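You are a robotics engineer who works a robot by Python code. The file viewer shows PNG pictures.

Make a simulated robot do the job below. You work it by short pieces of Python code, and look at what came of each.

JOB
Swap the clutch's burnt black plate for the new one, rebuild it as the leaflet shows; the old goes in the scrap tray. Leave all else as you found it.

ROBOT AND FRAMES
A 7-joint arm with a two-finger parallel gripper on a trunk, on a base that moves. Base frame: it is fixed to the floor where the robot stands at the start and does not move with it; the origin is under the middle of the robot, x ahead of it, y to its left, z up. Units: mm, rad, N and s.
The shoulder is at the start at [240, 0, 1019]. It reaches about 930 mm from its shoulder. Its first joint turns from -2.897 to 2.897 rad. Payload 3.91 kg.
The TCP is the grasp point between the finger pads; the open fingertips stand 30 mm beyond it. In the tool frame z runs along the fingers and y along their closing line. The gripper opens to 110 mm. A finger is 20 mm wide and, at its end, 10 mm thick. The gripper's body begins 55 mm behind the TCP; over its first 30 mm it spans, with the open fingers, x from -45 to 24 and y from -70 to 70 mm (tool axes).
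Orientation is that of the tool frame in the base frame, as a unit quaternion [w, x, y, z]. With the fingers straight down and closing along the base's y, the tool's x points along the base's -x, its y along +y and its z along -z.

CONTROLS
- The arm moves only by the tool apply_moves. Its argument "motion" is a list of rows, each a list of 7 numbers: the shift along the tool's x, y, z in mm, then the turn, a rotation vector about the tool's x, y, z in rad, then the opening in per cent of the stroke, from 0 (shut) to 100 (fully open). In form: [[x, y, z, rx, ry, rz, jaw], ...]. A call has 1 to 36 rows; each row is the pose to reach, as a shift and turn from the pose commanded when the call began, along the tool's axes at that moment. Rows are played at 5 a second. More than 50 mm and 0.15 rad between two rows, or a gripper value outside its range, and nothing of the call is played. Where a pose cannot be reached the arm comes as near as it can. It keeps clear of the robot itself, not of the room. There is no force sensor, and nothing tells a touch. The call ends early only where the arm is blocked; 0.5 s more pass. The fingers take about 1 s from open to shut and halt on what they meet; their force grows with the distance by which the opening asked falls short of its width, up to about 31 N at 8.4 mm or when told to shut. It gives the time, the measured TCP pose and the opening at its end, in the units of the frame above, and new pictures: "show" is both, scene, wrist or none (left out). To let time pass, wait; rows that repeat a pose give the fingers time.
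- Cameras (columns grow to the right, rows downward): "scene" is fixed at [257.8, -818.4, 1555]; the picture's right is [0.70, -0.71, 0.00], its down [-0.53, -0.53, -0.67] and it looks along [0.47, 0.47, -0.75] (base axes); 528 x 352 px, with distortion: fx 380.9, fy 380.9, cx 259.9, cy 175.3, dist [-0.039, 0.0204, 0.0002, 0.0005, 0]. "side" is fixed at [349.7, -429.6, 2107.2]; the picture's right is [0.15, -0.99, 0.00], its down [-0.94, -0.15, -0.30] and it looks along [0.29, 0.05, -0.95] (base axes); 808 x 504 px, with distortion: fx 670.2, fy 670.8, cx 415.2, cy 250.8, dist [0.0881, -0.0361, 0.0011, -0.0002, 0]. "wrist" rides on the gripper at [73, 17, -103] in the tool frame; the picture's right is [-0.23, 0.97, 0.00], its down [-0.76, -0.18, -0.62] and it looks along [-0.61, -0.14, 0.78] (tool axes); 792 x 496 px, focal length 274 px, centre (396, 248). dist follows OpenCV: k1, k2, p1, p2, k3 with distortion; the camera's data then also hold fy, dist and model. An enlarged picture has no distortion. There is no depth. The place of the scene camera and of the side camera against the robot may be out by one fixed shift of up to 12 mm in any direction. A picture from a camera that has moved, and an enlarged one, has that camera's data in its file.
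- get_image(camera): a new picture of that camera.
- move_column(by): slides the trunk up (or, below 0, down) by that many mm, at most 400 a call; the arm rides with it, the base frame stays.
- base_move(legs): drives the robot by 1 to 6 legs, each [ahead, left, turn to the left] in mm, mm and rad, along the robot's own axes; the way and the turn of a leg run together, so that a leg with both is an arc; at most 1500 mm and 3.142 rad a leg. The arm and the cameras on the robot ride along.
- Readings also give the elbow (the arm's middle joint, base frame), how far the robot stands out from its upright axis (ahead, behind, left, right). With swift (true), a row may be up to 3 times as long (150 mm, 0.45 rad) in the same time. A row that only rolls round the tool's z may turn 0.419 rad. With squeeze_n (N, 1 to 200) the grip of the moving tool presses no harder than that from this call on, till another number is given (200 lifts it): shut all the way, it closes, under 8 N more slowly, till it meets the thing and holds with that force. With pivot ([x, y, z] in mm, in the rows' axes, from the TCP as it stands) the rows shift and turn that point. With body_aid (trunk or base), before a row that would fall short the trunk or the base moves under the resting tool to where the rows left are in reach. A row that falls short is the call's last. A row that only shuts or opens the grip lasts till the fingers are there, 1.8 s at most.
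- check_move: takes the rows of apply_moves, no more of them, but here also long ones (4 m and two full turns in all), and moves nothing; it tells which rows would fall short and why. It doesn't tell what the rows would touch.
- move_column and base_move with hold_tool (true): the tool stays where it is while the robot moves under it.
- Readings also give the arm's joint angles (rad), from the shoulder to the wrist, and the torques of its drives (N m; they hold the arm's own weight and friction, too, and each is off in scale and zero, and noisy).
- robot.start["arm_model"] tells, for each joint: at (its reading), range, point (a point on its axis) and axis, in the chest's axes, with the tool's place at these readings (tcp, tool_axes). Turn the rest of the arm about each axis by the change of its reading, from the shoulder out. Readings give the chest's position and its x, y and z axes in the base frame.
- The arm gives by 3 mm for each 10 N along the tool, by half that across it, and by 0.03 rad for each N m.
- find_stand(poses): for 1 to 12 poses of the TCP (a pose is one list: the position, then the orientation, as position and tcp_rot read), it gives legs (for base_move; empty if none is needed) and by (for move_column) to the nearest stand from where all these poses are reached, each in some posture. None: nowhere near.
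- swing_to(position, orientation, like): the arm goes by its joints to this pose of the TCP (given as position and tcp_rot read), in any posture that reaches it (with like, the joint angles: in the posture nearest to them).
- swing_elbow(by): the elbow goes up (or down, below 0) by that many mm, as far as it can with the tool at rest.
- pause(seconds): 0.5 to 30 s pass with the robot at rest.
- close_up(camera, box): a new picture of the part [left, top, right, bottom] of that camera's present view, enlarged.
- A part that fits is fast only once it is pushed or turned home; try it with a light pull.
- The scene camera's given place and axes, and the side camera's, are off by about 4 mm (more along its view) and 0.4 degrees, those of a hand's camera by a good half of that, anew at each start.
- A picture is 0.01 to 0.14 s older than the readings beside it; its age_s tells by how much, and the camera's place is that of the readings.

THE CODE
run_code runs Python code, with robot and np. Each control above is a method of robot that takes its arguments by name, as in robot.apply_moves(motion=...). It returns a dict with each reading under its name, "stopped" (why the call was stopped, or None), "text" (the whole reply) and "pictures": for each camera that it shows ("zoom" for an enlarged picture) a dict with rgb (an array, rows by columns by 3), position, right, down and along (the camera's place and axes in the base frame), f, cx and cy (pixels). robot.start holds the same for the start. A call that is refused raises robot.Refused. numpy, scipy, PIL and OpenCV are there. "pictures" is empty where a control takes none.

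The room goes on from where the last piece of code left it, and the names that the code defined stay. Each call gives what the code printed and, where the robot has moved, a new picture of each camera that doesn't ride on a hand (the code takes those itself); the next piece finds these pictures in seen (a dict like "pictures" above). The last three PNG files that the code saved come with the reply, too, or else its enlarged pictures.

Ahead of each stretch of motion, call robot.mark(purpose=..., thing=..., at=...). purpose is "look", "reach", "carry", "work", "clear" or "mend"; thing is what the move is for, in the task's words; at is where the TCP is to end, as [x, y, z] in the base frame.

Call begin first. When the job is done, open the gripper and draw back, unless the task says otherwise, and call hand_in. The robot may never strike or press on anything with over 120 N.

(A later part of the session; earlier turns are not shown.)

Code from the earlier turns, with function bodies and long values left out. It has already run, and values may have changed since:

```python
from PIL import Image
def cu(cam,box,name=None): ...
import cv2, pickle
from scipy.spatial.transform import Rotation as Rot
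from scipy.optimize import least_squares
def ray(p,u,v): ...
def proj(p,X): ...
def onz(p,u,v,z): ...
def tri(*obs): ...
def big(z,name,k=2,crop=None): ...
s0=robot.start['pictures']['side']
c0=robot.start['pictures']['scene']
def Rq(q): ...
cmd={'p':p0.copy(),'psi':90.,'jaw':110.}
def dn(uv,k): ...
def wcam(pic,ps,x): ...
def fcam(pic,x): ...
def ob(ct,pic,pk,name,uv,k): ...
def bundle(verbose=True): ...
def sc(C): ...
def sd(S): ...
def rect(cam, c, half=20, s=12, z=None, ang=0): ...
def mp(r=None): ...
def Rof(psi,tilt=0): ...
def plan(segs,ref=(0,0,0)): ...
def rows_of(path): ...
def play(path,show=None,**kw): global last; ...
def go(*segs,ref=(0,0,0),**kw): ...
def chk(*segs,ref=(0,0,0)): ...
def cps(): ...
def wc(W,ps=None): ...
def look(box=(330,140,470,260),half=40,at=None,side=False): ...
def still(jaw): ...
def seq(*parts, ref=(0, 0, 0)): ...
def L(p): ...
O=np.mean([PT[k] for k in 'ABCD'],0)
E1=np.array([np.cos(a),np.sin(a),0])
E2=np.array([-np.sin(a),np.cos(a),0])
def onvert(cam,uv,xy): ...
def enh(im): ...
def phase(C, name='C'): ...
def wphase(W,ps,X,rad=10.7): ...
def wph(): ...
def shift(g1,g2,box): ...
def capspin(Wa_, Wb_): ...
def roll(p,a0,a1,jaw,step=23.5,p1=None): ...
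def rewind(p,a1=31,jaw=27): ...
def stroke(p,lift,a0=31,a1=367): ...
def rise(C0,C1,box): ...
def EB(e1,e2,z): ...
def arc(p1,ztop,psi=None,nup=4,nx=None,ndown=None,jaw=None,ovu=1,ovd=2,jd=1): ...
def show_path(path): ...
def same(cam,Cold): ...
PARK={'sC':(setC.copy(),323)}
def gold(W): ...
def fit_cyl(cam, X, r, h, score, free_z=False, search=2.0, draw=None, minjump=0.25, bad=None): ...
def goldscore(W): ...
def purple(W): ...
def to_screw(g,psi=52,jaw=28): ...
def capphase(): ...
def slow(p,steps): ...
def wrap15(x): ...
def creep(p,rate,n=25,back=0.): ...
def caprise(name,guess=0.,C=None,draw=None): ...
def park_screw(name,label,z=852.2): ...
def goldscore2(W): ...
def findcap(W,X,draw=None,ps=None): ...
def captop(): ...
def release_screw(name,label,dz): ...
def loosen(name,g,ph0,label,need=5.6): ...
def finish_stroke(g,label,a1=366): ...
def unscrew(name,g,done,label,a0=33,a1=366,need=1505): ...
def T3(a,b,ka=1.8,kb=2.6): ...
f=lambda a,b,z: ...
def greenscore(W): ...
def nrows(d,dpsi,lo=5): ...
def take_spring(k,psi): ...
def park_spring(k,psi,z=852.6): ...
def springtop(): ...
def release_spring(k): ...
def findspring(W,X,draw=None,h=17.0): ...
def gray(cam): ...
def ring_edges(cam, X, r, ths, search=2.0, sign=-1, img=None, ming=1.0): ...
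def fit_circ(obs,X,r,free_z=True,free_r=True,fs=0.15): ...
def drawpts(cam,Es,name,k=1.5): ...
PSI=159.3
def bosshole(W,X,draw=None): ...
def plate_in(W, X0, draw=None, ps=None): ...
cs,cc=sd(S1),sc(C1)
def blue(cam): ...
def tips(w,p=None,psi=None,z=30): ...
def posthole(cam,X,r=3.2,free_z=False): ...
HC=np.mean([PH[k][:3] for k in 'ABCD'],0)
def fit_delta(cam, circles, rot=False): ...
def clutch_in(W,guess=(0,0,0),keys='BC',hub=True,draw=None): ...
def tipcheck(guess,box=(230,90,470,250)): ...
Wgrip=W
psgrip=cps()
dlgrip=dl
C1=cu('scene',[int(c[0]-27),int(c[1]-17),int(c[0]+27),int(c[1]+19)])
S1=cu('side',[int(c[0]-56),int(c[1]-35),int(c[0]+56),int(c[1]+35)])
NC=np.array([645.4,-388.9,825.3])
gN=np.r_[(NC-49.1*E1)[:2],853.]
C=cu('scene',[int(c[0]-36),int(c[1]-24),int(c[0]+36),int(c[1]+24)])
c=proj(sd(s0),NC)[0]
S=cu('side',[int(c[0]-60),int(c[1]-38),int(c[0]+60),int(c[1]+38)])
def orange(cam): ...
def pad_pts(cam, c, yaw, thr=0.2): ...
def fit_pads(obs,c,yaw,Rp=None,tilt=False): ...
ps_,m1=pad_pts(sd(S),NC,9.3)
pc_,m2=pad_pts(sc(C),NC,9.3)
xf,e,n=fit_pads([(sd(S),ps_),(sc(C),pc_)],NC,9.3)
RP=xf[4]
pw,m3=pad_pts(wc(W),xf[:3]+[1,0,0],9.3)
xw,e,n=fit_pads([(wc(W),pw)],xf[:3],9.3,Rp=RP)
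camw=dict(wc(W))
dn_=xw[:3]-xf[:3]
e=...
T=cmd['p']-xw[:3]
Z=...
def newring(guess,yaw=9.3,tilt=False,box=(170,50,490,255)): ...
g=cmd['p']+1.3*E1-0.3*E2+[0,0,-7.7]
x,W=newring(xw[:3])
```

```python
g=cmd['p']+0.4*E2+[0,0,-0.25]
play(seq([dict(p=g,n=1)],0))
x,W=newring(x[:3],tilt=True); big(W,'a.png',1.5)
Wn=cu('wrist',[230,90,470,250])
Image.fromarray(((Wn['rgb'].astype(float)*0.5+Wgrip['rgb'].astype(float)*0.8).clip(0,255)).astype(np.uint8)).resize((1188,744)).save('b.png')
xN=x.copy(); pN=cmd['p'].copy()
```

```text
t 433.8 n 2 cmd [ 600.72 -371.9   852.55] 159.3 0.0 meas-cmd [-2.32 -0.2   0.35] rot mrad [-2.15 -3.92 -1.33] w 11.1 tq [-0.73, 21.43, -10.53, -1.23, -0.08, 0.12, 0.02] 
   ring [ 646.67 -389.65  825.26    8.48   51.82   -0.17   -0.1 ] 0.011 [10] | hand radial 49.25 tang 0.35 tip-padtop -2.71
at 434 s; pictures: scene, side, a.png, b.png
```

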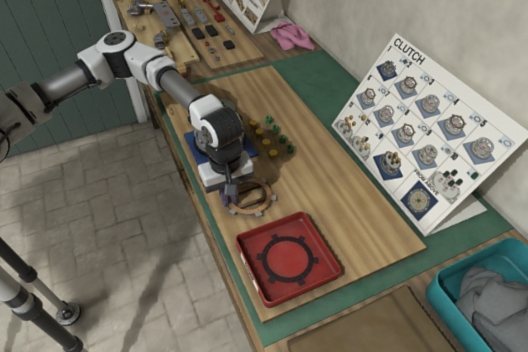

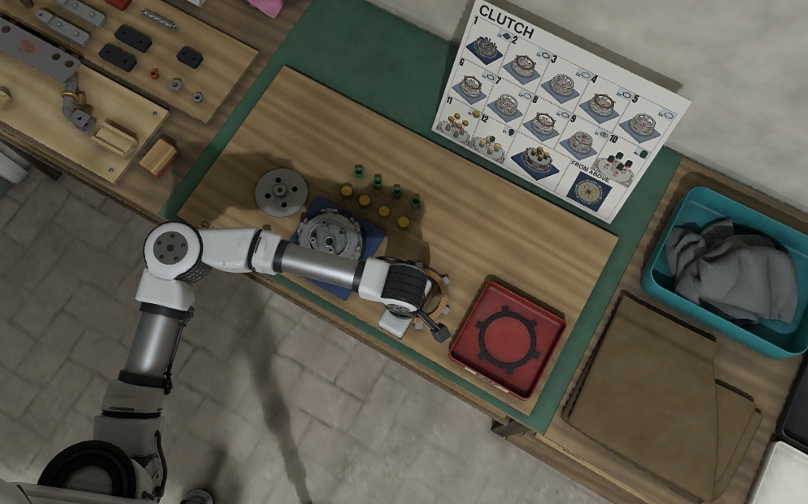

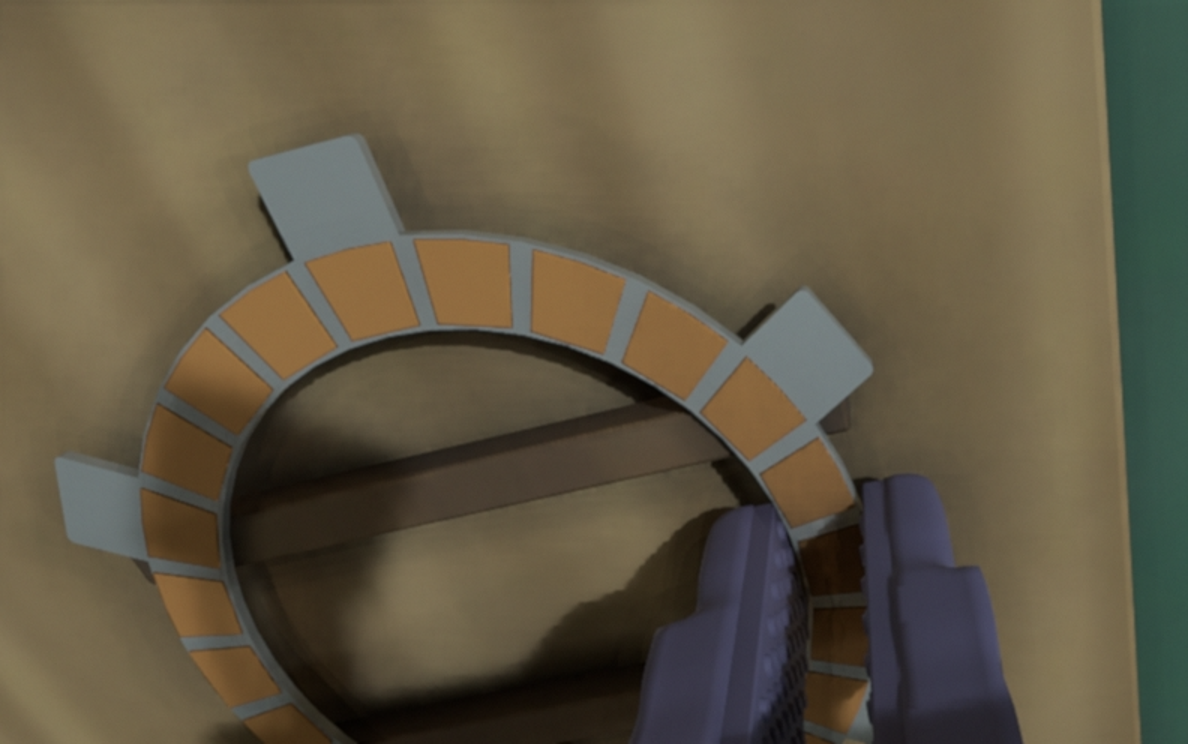

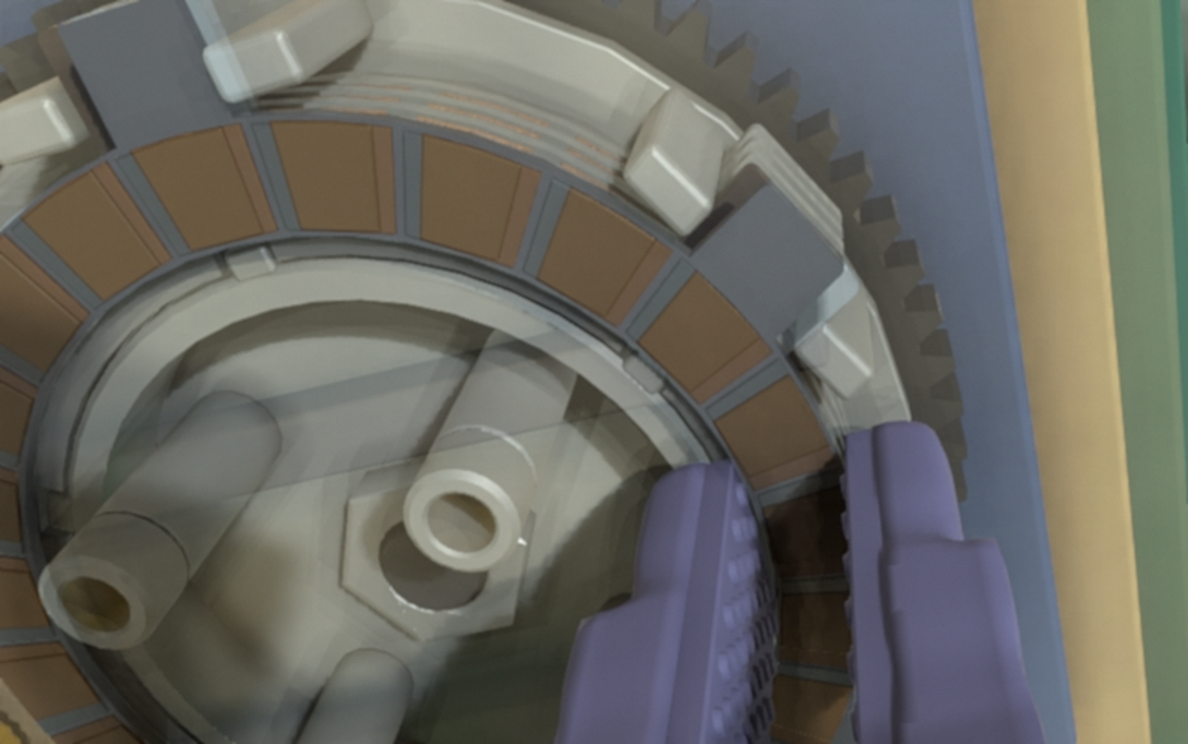

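```python
def polar(cam,c,z,r0,r1,a0=0,a1=360,da=0.05,dr=0.1):
    a=np.radians(np.arange(a0,a1,da)); r=np.arange(r1,r0,-dr); A,R=np.meshgrid(a,r)
    X=np.stack([c[0]+R*np.cos(A),c[1]+R*np.sin(A),0*R+z],-1)
    uv=proj(cam,X.reshape(-1,3)).reshape(*A.shape,2).astype(np.float32)
    return cv2.remap(cam['rgb'],uv[...,0],uv[...,1],cv2.INTER_CUBIC)
def slotview(cam,c,z,ang,s=14,yaw=9.3):
    u=np.array([np.cos(np.radians(ang)),np.sin(np.radians(ang)),0]); im=rect(cam,np.r_[(c+60*u)[:2],z],15,s,ang=ang).copy()
    m=15*s
    for t in (-7,0,7): cv2.line(im,(int(m+t*s),0),(int(m+t*s),2*m),(255,0,0),1)
    return im[m-9*s:m+9*s]
camg=dict(wc(Wgrip,psgrip)); camg['position']=camg['position']-dlgrip
# lug top height from its corners
cs1,cc1=sd(S1),sc(C1)
for us,uc in (((846,147),(927,139)),((867,143),(950,130))):
    pass
rows=[]
for z in (873.0,):
    rows.append(np.hstack([slotview(cs,HC,z,9.3+60*k) for k in range(3)])); rows.append(np.hstack([slotview(cs,HC,z,9.3+60*k) for k in range(3,6)]))
    rows.append(np.hstack([slotview(cc,HC,z,9.3+60*k) for k in range(3)])); rows.append(np.hstack([slotview(cc,HC,z,9.3+60*k) for k in range(3,6)]))
im=np.vstack(rows); Image.fromarray((im.astype(float)*1.5).clip(0,255).astype(np.uint8)).save('a.png')
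cu('wrist',[230,90,470,250]);
```

```text
at 434 s; pictures: a.png
```

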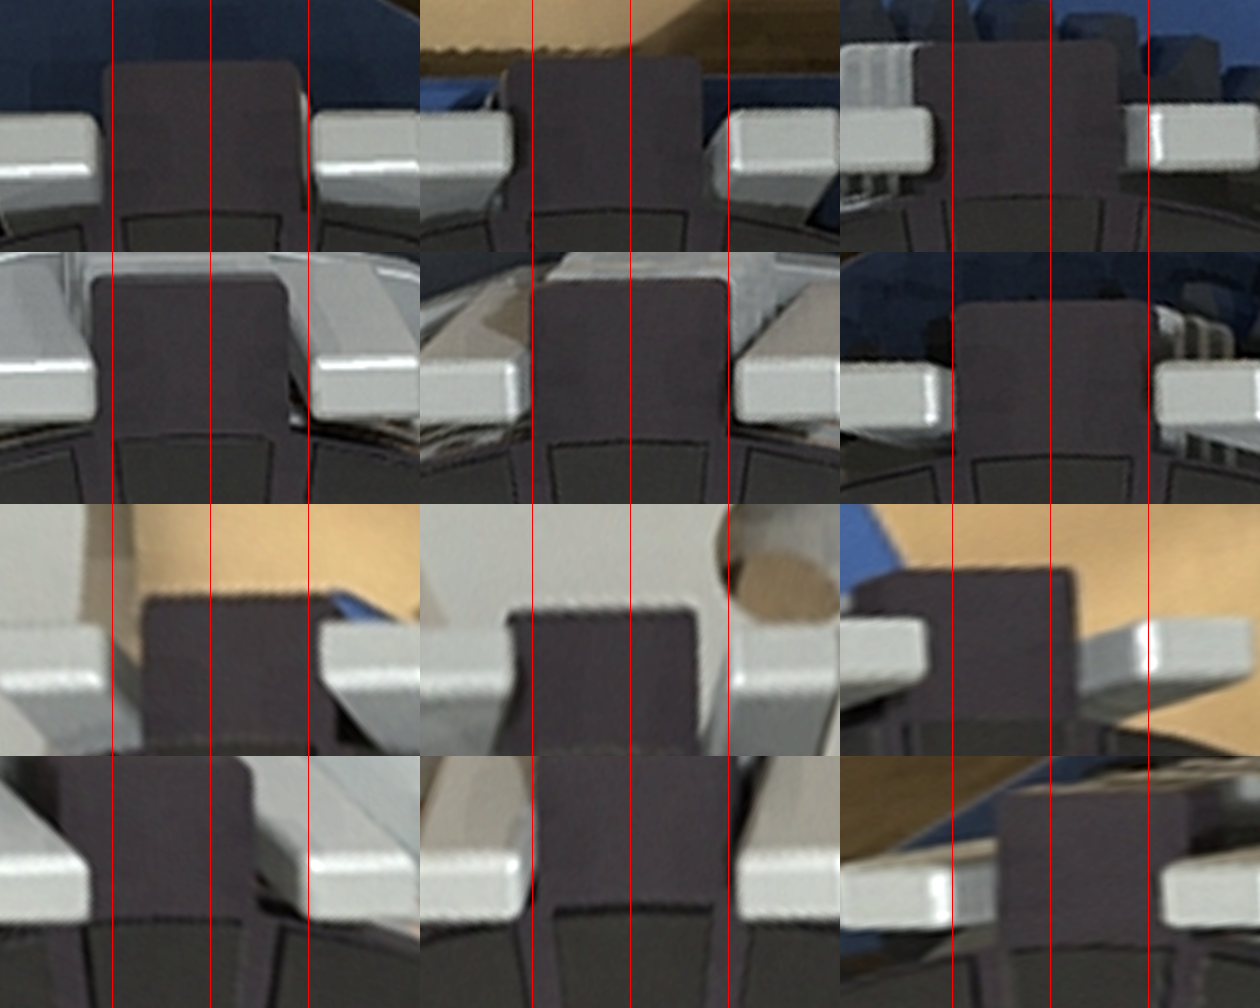

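```python
def Rz(d): return Rot.from_euler('z',d,degrees=True).as_matrix()
offN=pN-xN[:3]
dpsi=9.9-xN[3]
tgt=np.r_[HC[:2],869.9]+np.array([1.2,0,0.3])+Rz(dpsi)@offN
print(tgt,dpsi)
robot.mark(purpose='carry',thing='new clutch plate',at=L(tgt))
segs=[dict(p=np.r_[cmd['p'][:2],940],n=7),dict(p=np.r_[tgt[:2],940],psi=PSI+dpsi,n=9,ov=3),dict(p=tgt+[0,0,8.5],n=5,ov=2)]
pp=plan(segs)
for e in pp: print(np.round(e[0],0),end=' ')
play(pp)
def ringcheck(dl0=(1.2,0,0.3)):
    guess=cmd['p']-Rz(cmd['psi']-PSI)@offN
    x,W=newring(guess,yaw=xN[3]+cmd['psi']-PSI,tilt=True)
    W2=cu('wrist',[230,90,470,250]); big(W2,'a.png',1.5)
    d,a=clutch_in(W2,dl0,hub=False)
    c=proj(sc(c0),np.r_[O[:2],873])[0]; C=cu('scene',[int(c[0]-30),int(c[1]-19),int(c[0]+30),int(c[1]+21)]); big(C,'b.png',2.2)
    c=proj(sd(s0),np.r_[O[:2],873])[0]; S=cu('side',[int(c[0]-56),int(c[1]-35),int(c[0]+56),int(c[1]+35)]); big(S,'c.png',1.5)
    pc_,_=pad_pts(sc(C),x[:3]-d,x[3]); ps_,_=pad_pts(sd(S),x[:3]-d,x[3])
    xf,e,n=fit_pads([(sc(C),pc_)]+([(sd(S),ps_)] if ps_ else []),x[:3]-d,x[3],Rp=RP,tilt=True)
    print('   by hand camera: off',(x[:3]-d-HC)[:2],'top',round(x[2]-d[2],2),'yaw',round(x[3]-a,2))
    print('   by fixed cameras: off',(xf[:3]-HC)[:2],'top',round(xf[2],2),'yaw',round(xf[3],2),'tilt',xf[5:],e,n)
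    return x,d,a,xf,W2,C,S
x,d,a,xf,W2,C,S=ringcheck()
```

```text
[ 670.83 -186.12  897.49] 1.4237550917878004
[ 601. -372.  857.] [ 601. -372.  870.] [ 601. -372.  887.] [ 601. -372.  906.] [ 603. -366.  923.] [ 610. -348.  935.] [ 619. -324.  940.] [ 630. -294.  940.] [ 642. -264.  940.] [ 653. -234.  940.] [ 662. -210.  940.] [ 668. -192.  936.] [ 671. -186.  928.] [ 671. -186.  918.] [ 671. -186.  910.] [ 671. -186.  906.] t 437.3 n 16 cmd [ 670.83 -186.12  905.99] 160.7 0.0 meas-cmd [-1.83  0.52 -1.09] rot mrad [-1.16  1.63 -1.77] w 11.0 tq [-0.29, 19.49, -10.44, -1.97, -0.05, 0.1, 0.05] 
   ring [ 717.23 -202.75  878.76    9.87   51.67   -0.15    0.05] 0.017 [9] | hand radial 49.28 tang -0.85 tip-padtop -2.76
   posts [ 1.31 -0.13  1.49] 0.15 0.037
   by hand camera: off [-0.09  0.1 ] top 877.27 yaw 9.72
   by fixed cameras: off [-0.22  0.16] top 877.39 yaw 9.77 tilt [-0.31 -0.12] 0.024 [14, 11]
at 437 s; pictures: scene, side, a.png, b.png, c.png
```

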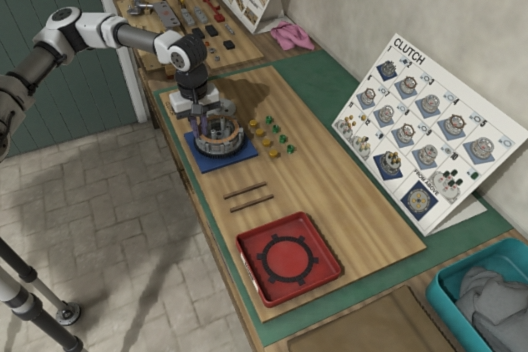

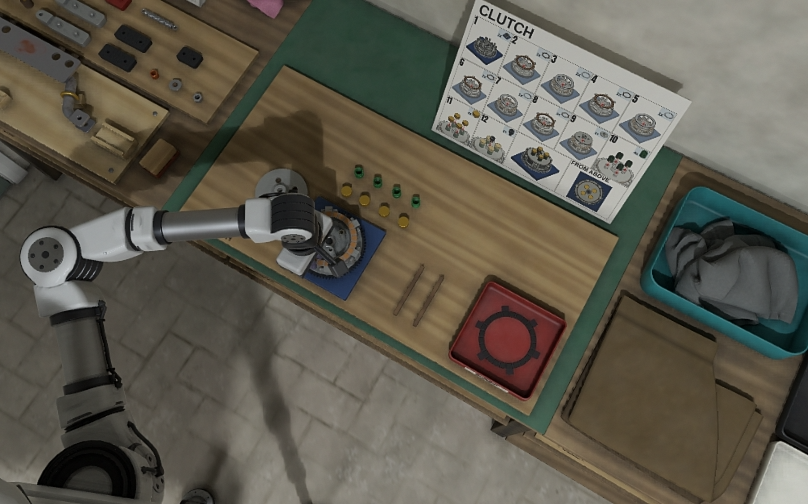

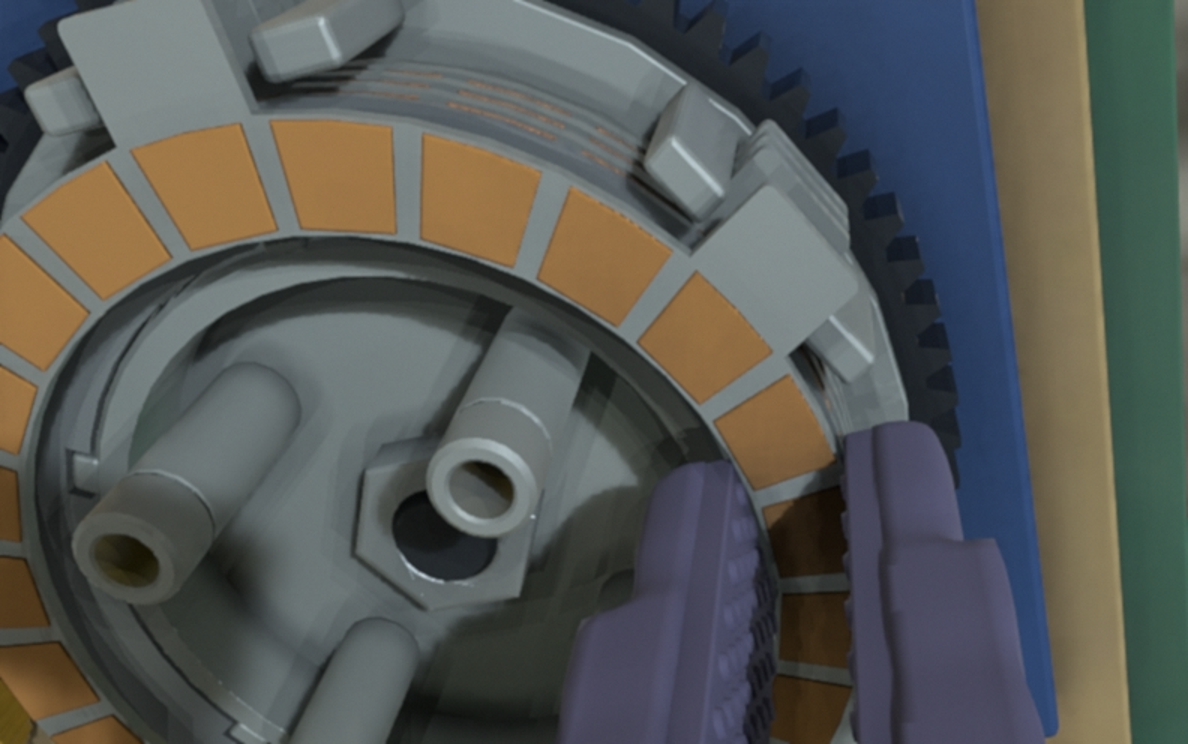

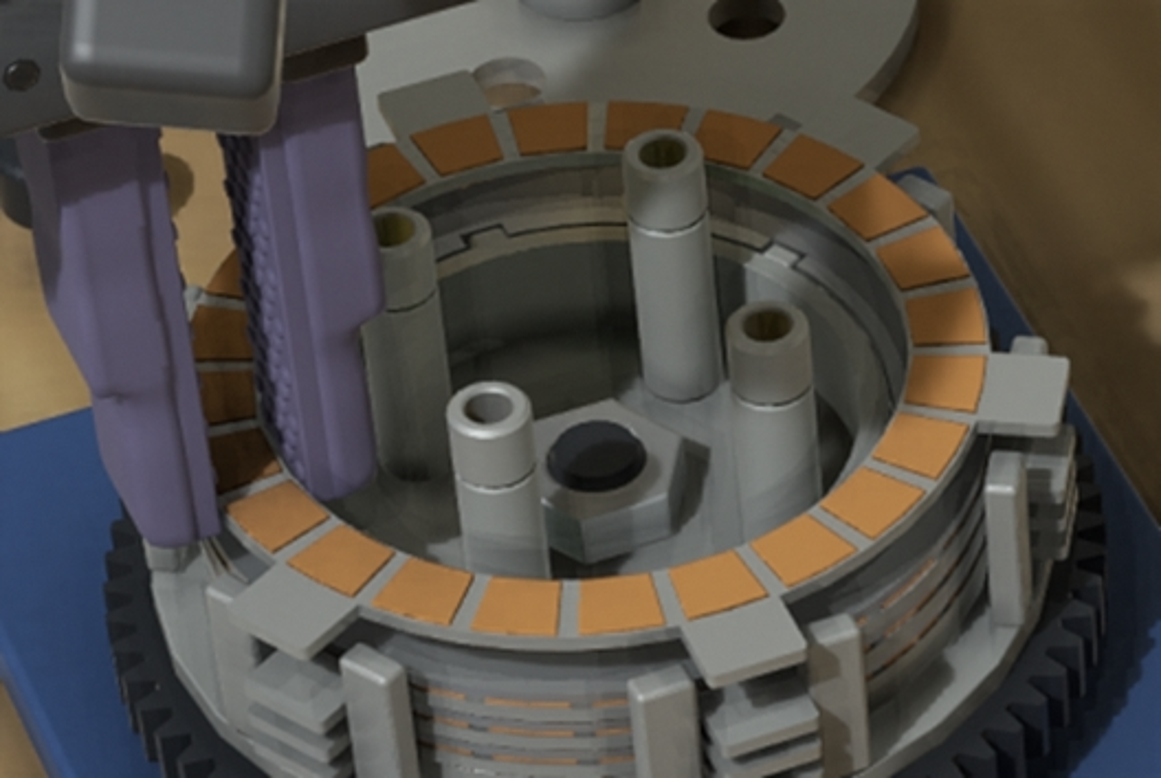

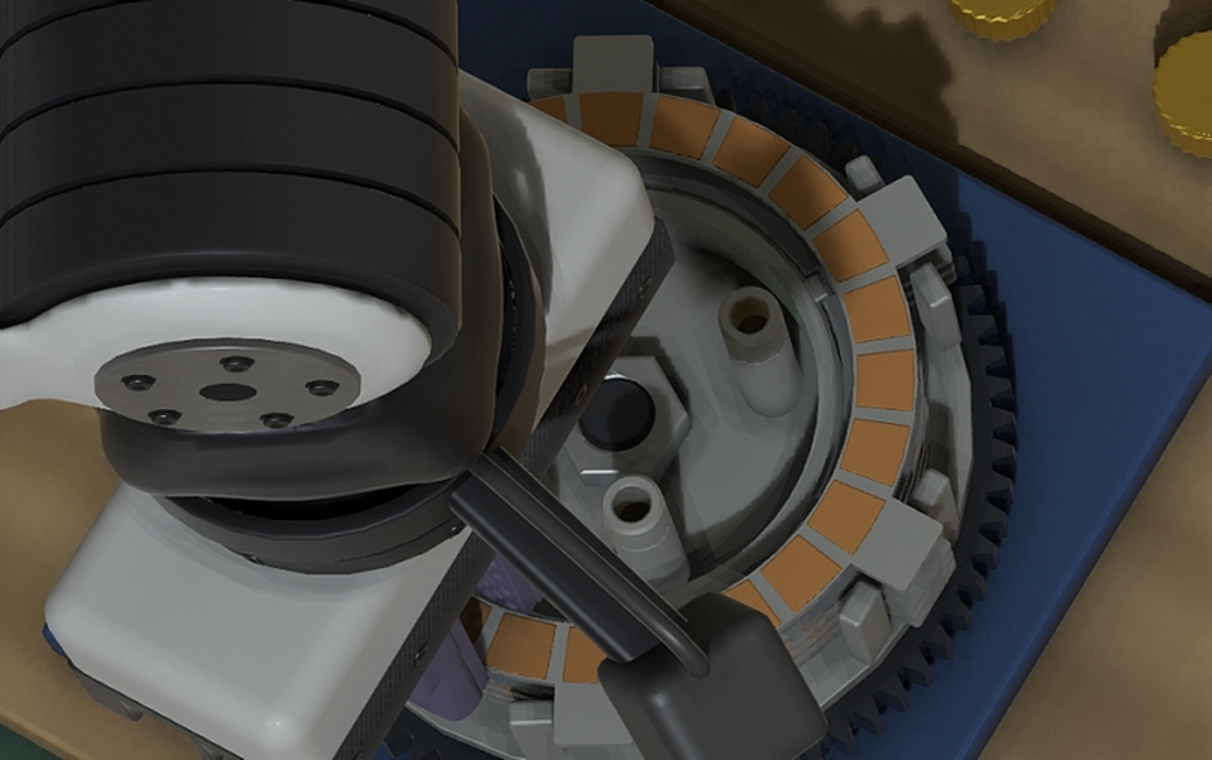

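```python
go(dict(p=cmd['p']+[0.1,-0.1,-7.5],n=5))
x,d,a,xf,W2,C,S=ringcheck()
```

```text
t 438.6 n 5 cmd [ 670.93 -186.22  898.49] 160.7 0.0 meas-cmd [-1.33 -0.18  0.91] rot mrad [-1.16  1.63 -1.77] w 11.0 tq [-0.82, 19.27, -10.23, -1.35, -0.06, 0.07, 0.0] 
   ring [ 717.32 -202.85  871.28    9.88   48.86   -0.18    0.06] 0.016 [9] | hand radial 49.27 tang -0.85 tip-padtop -2.78
   posts [1.37 0.04 1.06] 0.15 0.047
   by hand camera: off [-0.06 -0.17] top 870.22 yaw 9.73
   by fixed cameras: off [-0.1  -0.13] top 870.09 yaw 9.78 tilt [-0.29 -0.08] 0.023 [13, 11]
at 439 s; pictures: scene, side, a.png, b.png, c.png
```

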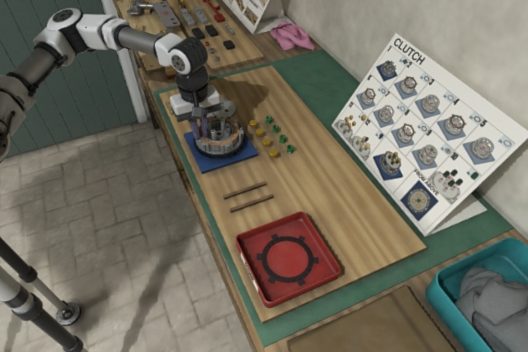

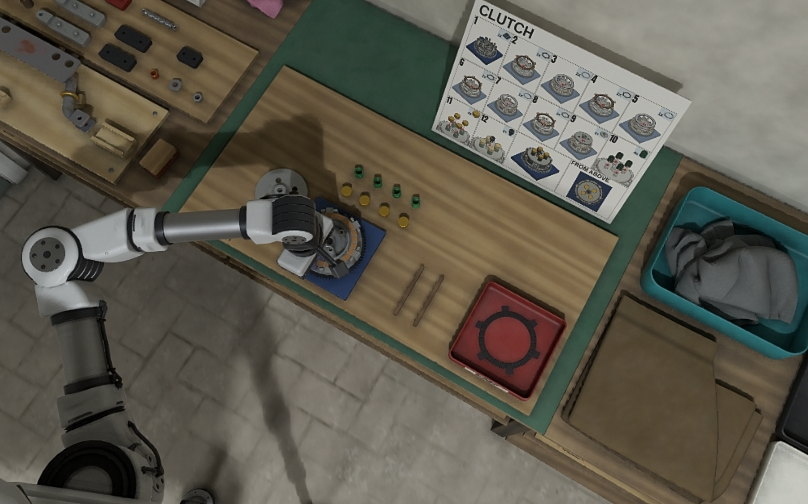

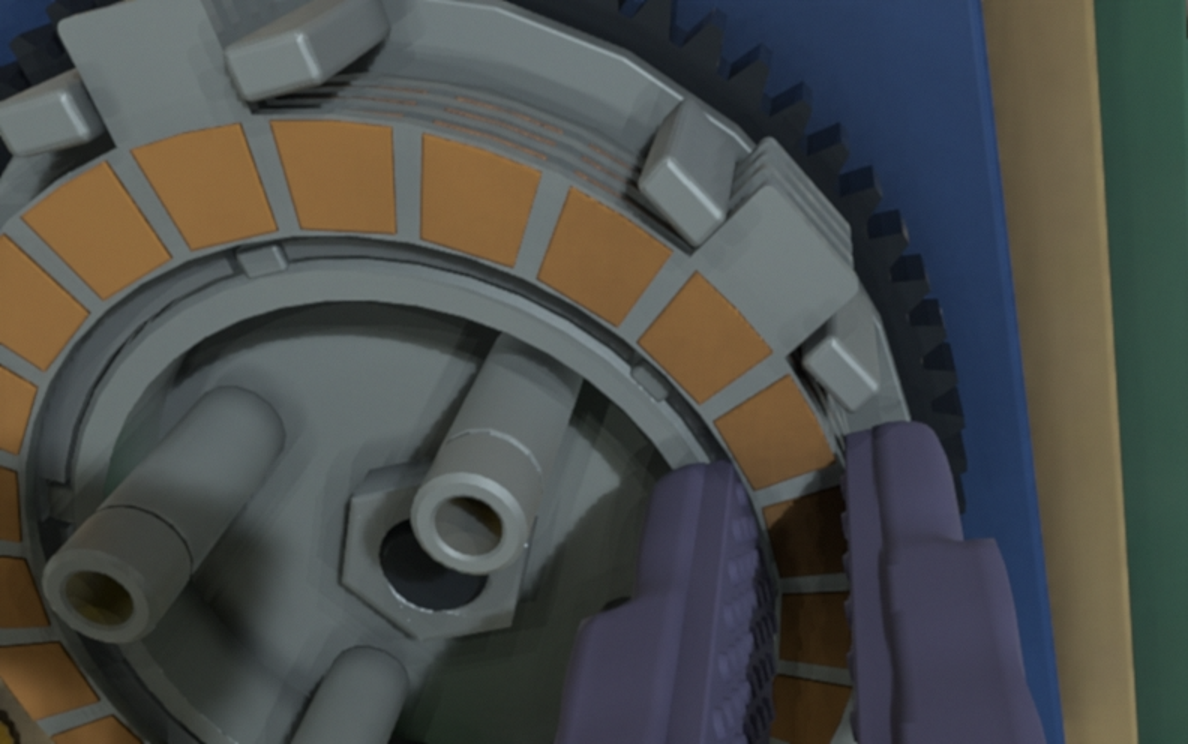

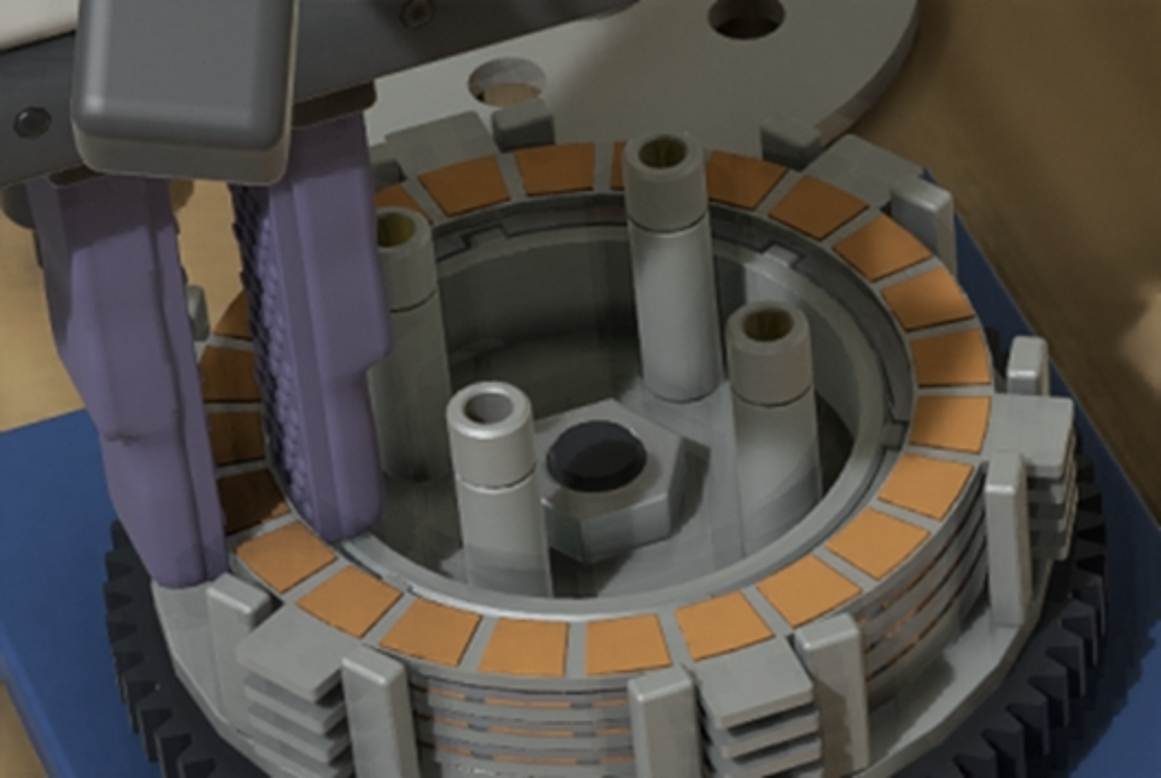

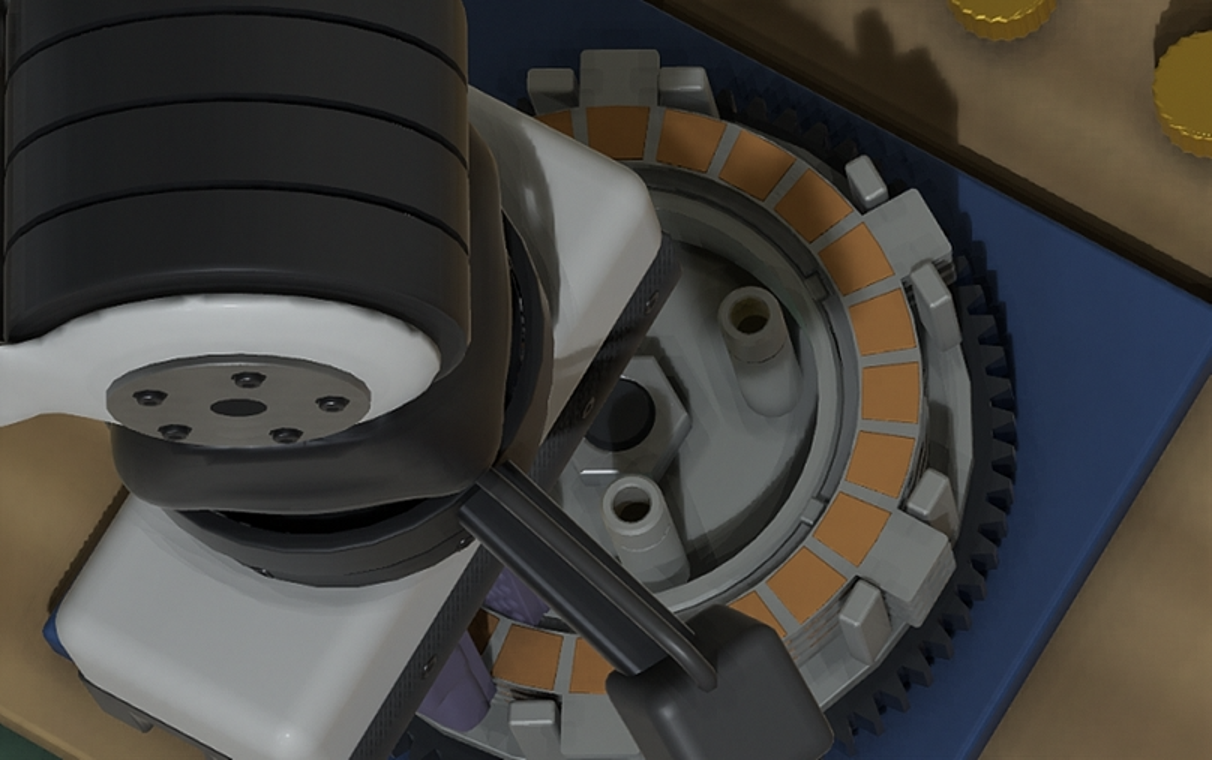

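```python
robot.mark(purpose='clear',thing='new clutch plate',at=L(cmd['p']))
play(seq(19))
x,d,a,xf,W2,C,S=ringcheck()
```

```text
t 439.4 n 1 cmd [ 670.93 -186.22  898.49] 160.7 0.0 meas-cmd [-1.43 -0.28  0.91] rot mrad [-1.16  1.63 -1.77] w 19.2 tq [-0.77, 19.89, -10.29, -1.35, -0.08, 0.15, 0.01] 
   ring [ 717.4  -202.78  870.64    9.87   53.62    0.19    0.2 ] 0.016 [11] | hand radial 49.32 tang -0.94 tip-padtop -2.15
   posts [1.4  0.08 1.11] 0.17 0.038
   by hand camera: off [-0.   -0.14] top 869.53 yaw 9.71
   by fixed cameras: off [-0.14 -0.1 ] top 869.56 yaw 9.8 tilt [-0.05  0.01] 0.028 [16, 11]
at 439 s; pictures: scene, side, a.png, b.png, c.png
```

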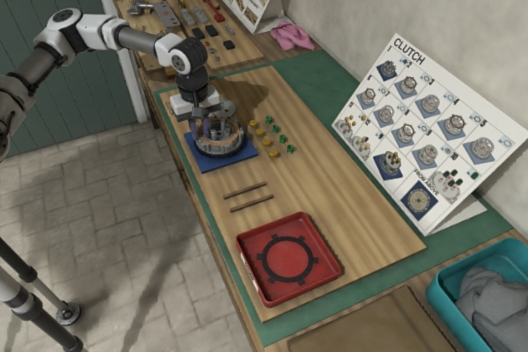

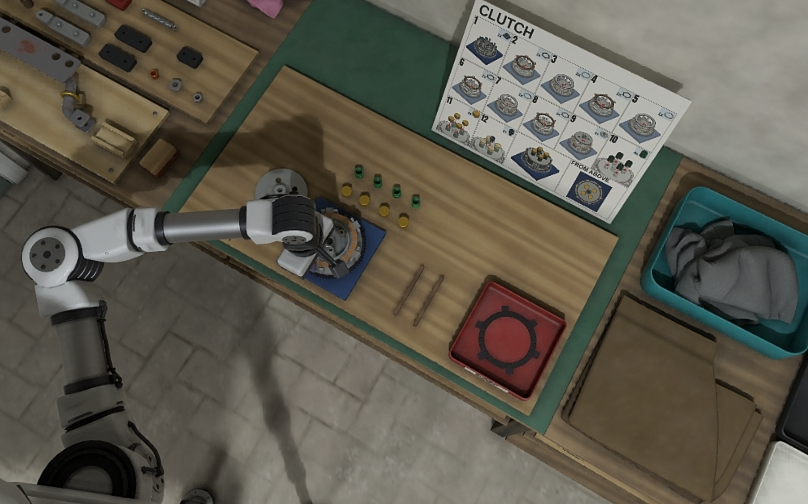

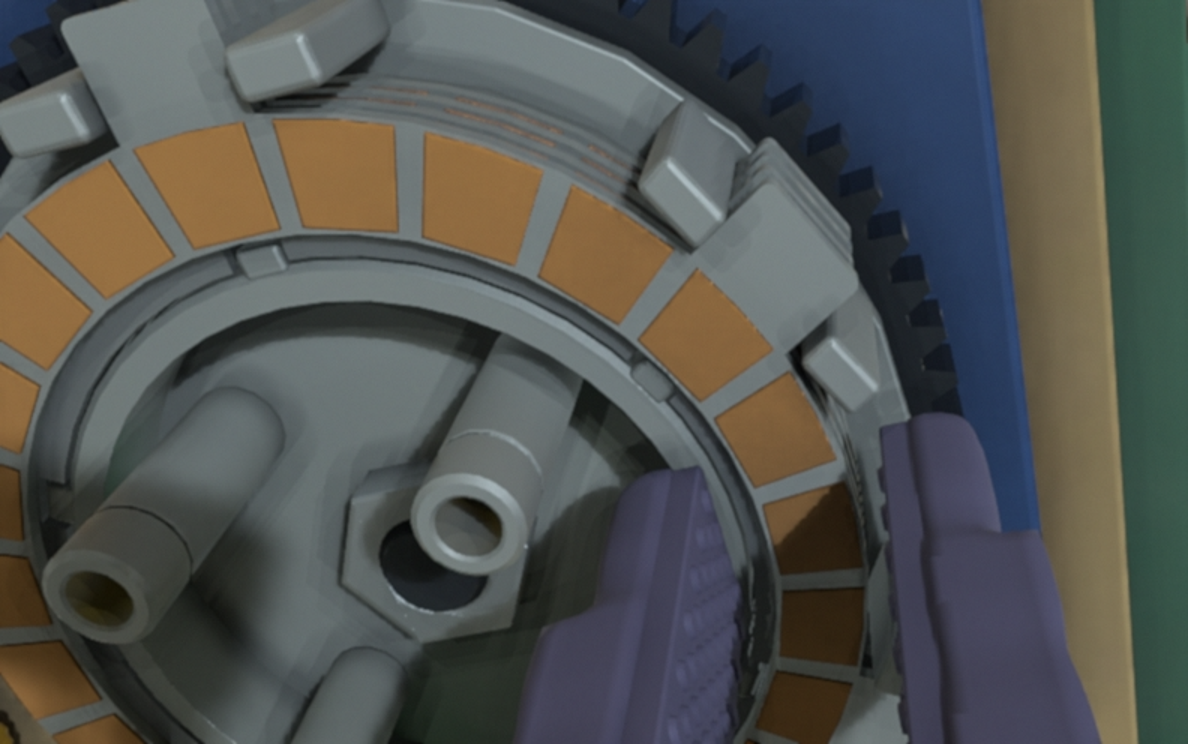

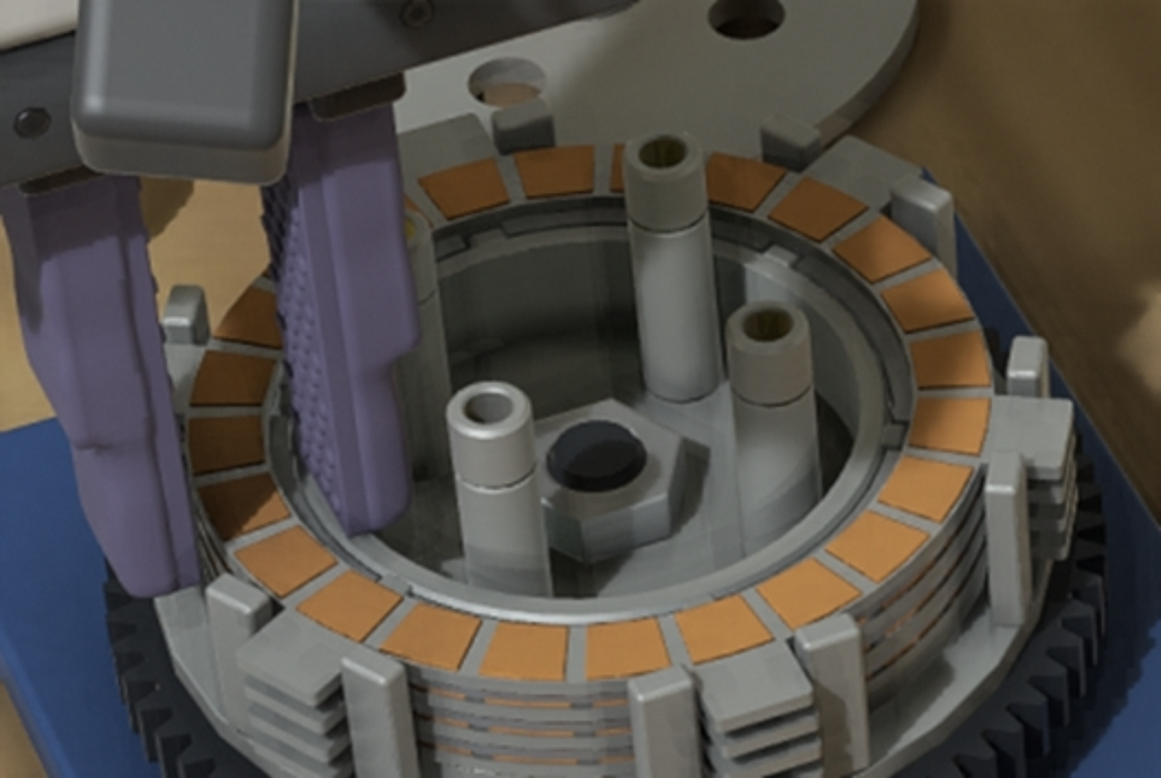

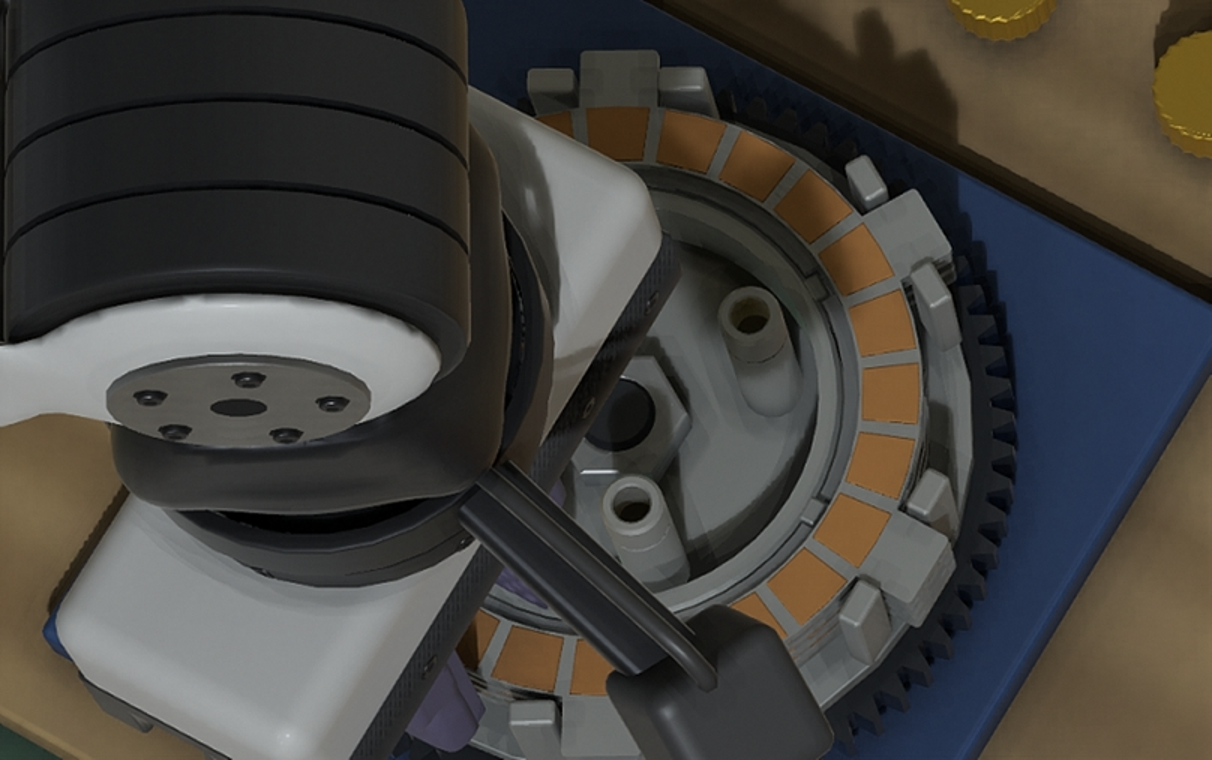

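```python
g=PARK['plate'][0].copy(); g[2]=851.8
robot.mark(purpose='reach',thing='pressure plate',at=L(g))
play(plan(arc(g,938,psi=PSI,nup=4,nx=8,ndown=6,ovd=3,jaw=32,jd=2)))
W,C=look(box=(300,110,500,270))
def plate_fit(W,X0,yaw=24.3,draw=None,ps=None):
    # pose of the pressure plate from its rim and two near holes; X0: centre of the top face
    cam=wc(W,ps); x=np.r_[X0,yaw]
    for it in range(3):
        RR=[];Es=[]
        for k in (2,3):
            a=np.radians(x[3]+90*k); y=x[:3]+28*np.array([np.cos(a),np.sin(a),0]); v=cam['position']-y; az=np.degrees(np.arctan2(v[1],v[0]))
            E,_=ring_edges(cam,y,6.05,np.arange(az-80,az+81,5.),search=2.0 if it==0 else 0.7,sign=0+1,ming=6); Es.append(E)
        E,_=ring_edges(cam,x[:3],52.95,np.r_[np.arange(135,195,2.),np.arange(-55,10,2.)],search=2.5 if it==0 else 1.0,ming=8,img=blue(W)); Es.append(E)
        for E in Es:
            rs=[ray(cam,*e) for e in E]; RR.append((rs[0][0],np.array([d for _,d in rs])) if len(rs) else None)
        def res(x):
            out=[]
            for i,q in enumerate(RR):
                if q is None: continue
                o,D=q; Q=(o+D*((x[2]-o[2])/D[:,2])[:,None])[:,:2]
                a=np.radians(x[3]+90*(i+2)); c=x[:2]+(28*np.array([np.cos(a),np.sin(a)]) if i<2 else 0)
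                out.append(np.linalg.norm(Q-c,axis=1)-(6.02 if i<2 else 52.95))
            return np.concatenate(out)
        s=least_squares(res,x,loss='cauchy',f_scale=0.1); x=s.x
    if draw: drawpts(cam,Es,draw)
    print('   plate',x,'from TCP',x[:3]-(ps or cps())[0],[len(E) for E in Es],round(float(np.median(np.abs(res(x)))),3)); return x
xp=plate_fit(W,np.r_[g[:2],818.6],draw='a.png')
```

```text
t 442.6 n 14 cmd [817.2 -77.6 851.8] 159.3 0.0 meas-cmd [-0.6  0.3 10.9] rot mrad [ -5.83 -16.19   4.23] w 32.0 tq [-0.29, 13.71, -1.4, 0.14, -0.09, 0.06, -0.04] 
   plate [816.44 -77.34 821.36  27.28] from TCP [ -0.76   0.26 -30.44] [0, 2, 5] 0.04
at 443 s; pictures: scene, side, b.png, a.png
```

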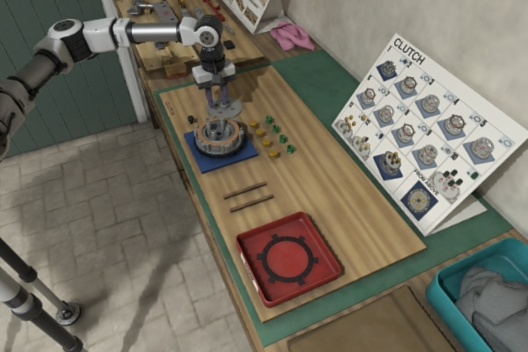

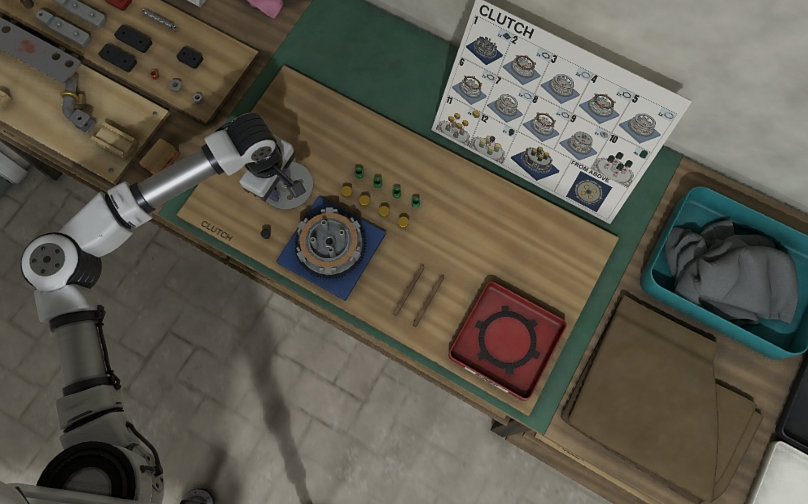

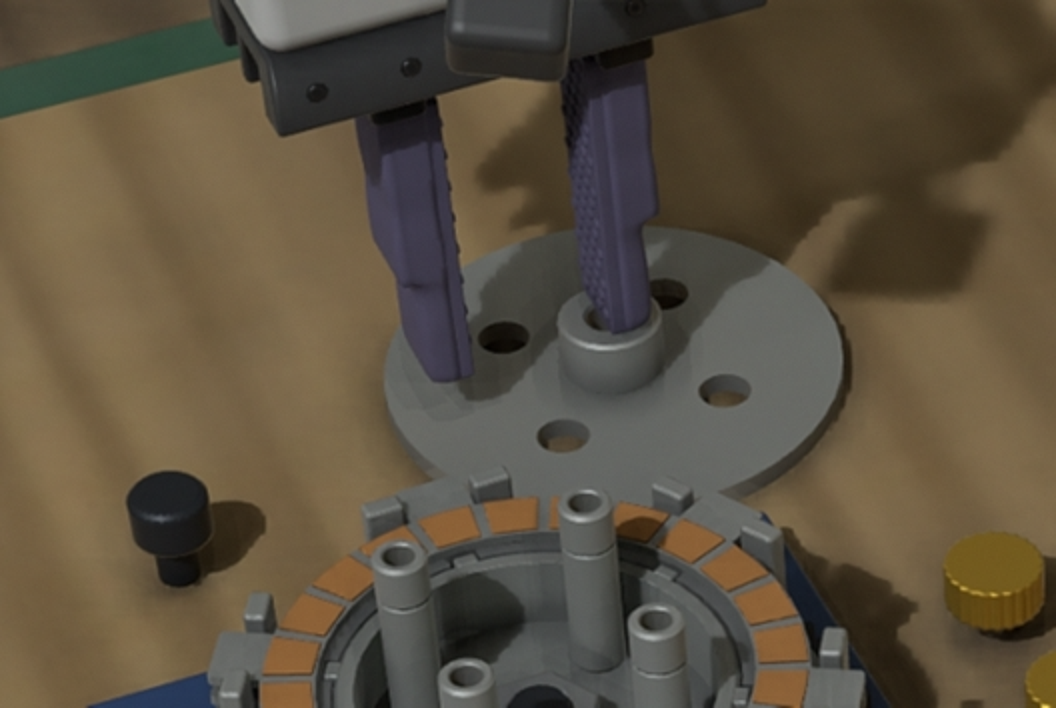

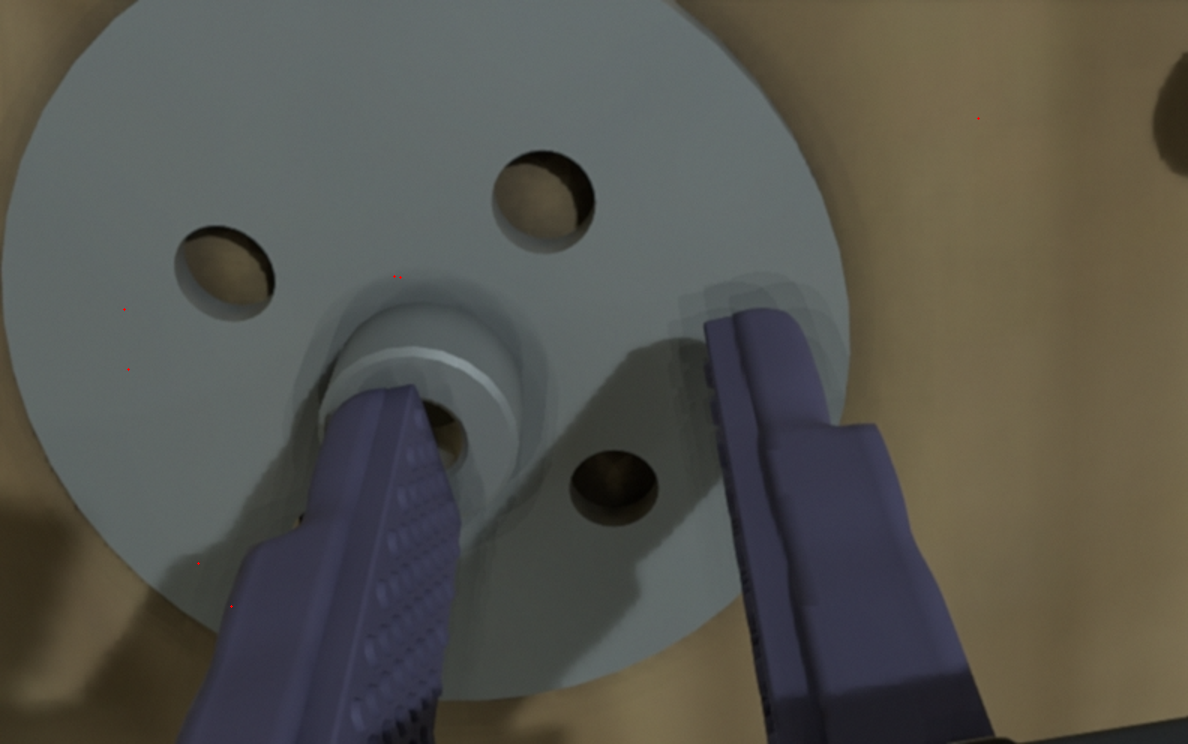

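```python
psm=(np.array(last['position']),Rq(last['tcp_rot']))
cam=wc(W,psm)
hB=onz(cam,*dn((224,273),1.5),818.6); hC=onz(cam,*dn((544,202),1.5),818.6); hD=onz(cam,*dn((614,488),1.5),818.6)
print(hB,hC,hD,np.linalg.norm(hB-hC)); c_=(hB+hD)/2; print('centre',c_,'moved',(c_-g)@E1,(c_-g)@E2,np.degrees(np.arctan2(*(hB-hC)[1::-1])))
xp=plate_fit(W,c_,draw='a.png',ps=psm)
c=proj(sc(c0),c_)[0]; Cp2=cu('scene',[int(c[0]-21),int(c[1]-15),int(c[0]+21),int(c[1]+13)])
x=np.r_[c_[:2],816.85,52.95]
for it in range(3):
    Ec,_=ring_edges(sc(Cp2),x[:3],x[3],np.arange(-35,145,2.),search=3.5,ming=8,img=blue(Cp2))
    x,m,n=fit_circ([(sc(Cp2),Ec)],x[:3],x[3],free_r=False,free_z=False)
print('fixed cam: now',x,'before 817.2 -77.39')
cu('side',[230,130,470,280],'b.png')
c=proj(sc(c0),np.r_[O[:2],868])[0]; Cq=cu('scene',[int(c[0]-27),int(c[1]-17),int(c[0]+27),int(c[1]+19)]); big(Cq,'c.png',2)
pc_,_=pad_pts(sc(Cq),np.r_[HC[:2],869.6],9.8); print(fit_pads([(sc(Cq),pc_)],np.r_[HC[:2],869.6],9.8,Rp=RP,tilt=True))
```

```text
[ 845.74 -111.69  818.6 ] [808.47 -97.73 818.6 ] [822.33 -60.67 818.6 ] 39.80451656192601
centre [834.04 -86.18 818.6 ] moved 18.784787172700216 -2.069833813802589 -20.530987518831186
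   plate [833.98 -86.18 819.21  24.53] from TCP [ 17.38  -8.88 -43.49] [33, 33, 61] 0.04
fixed cam: now [835.06 -85.97 816.85  52.95] before 817.2 -77.39
(array([ 716.39, -202.21,  868.88,    9.69,   54.97,    0.04,   -0.  ]), 0.017, [22])
at 443 s; pictures: a.png, b.png, c.png
```

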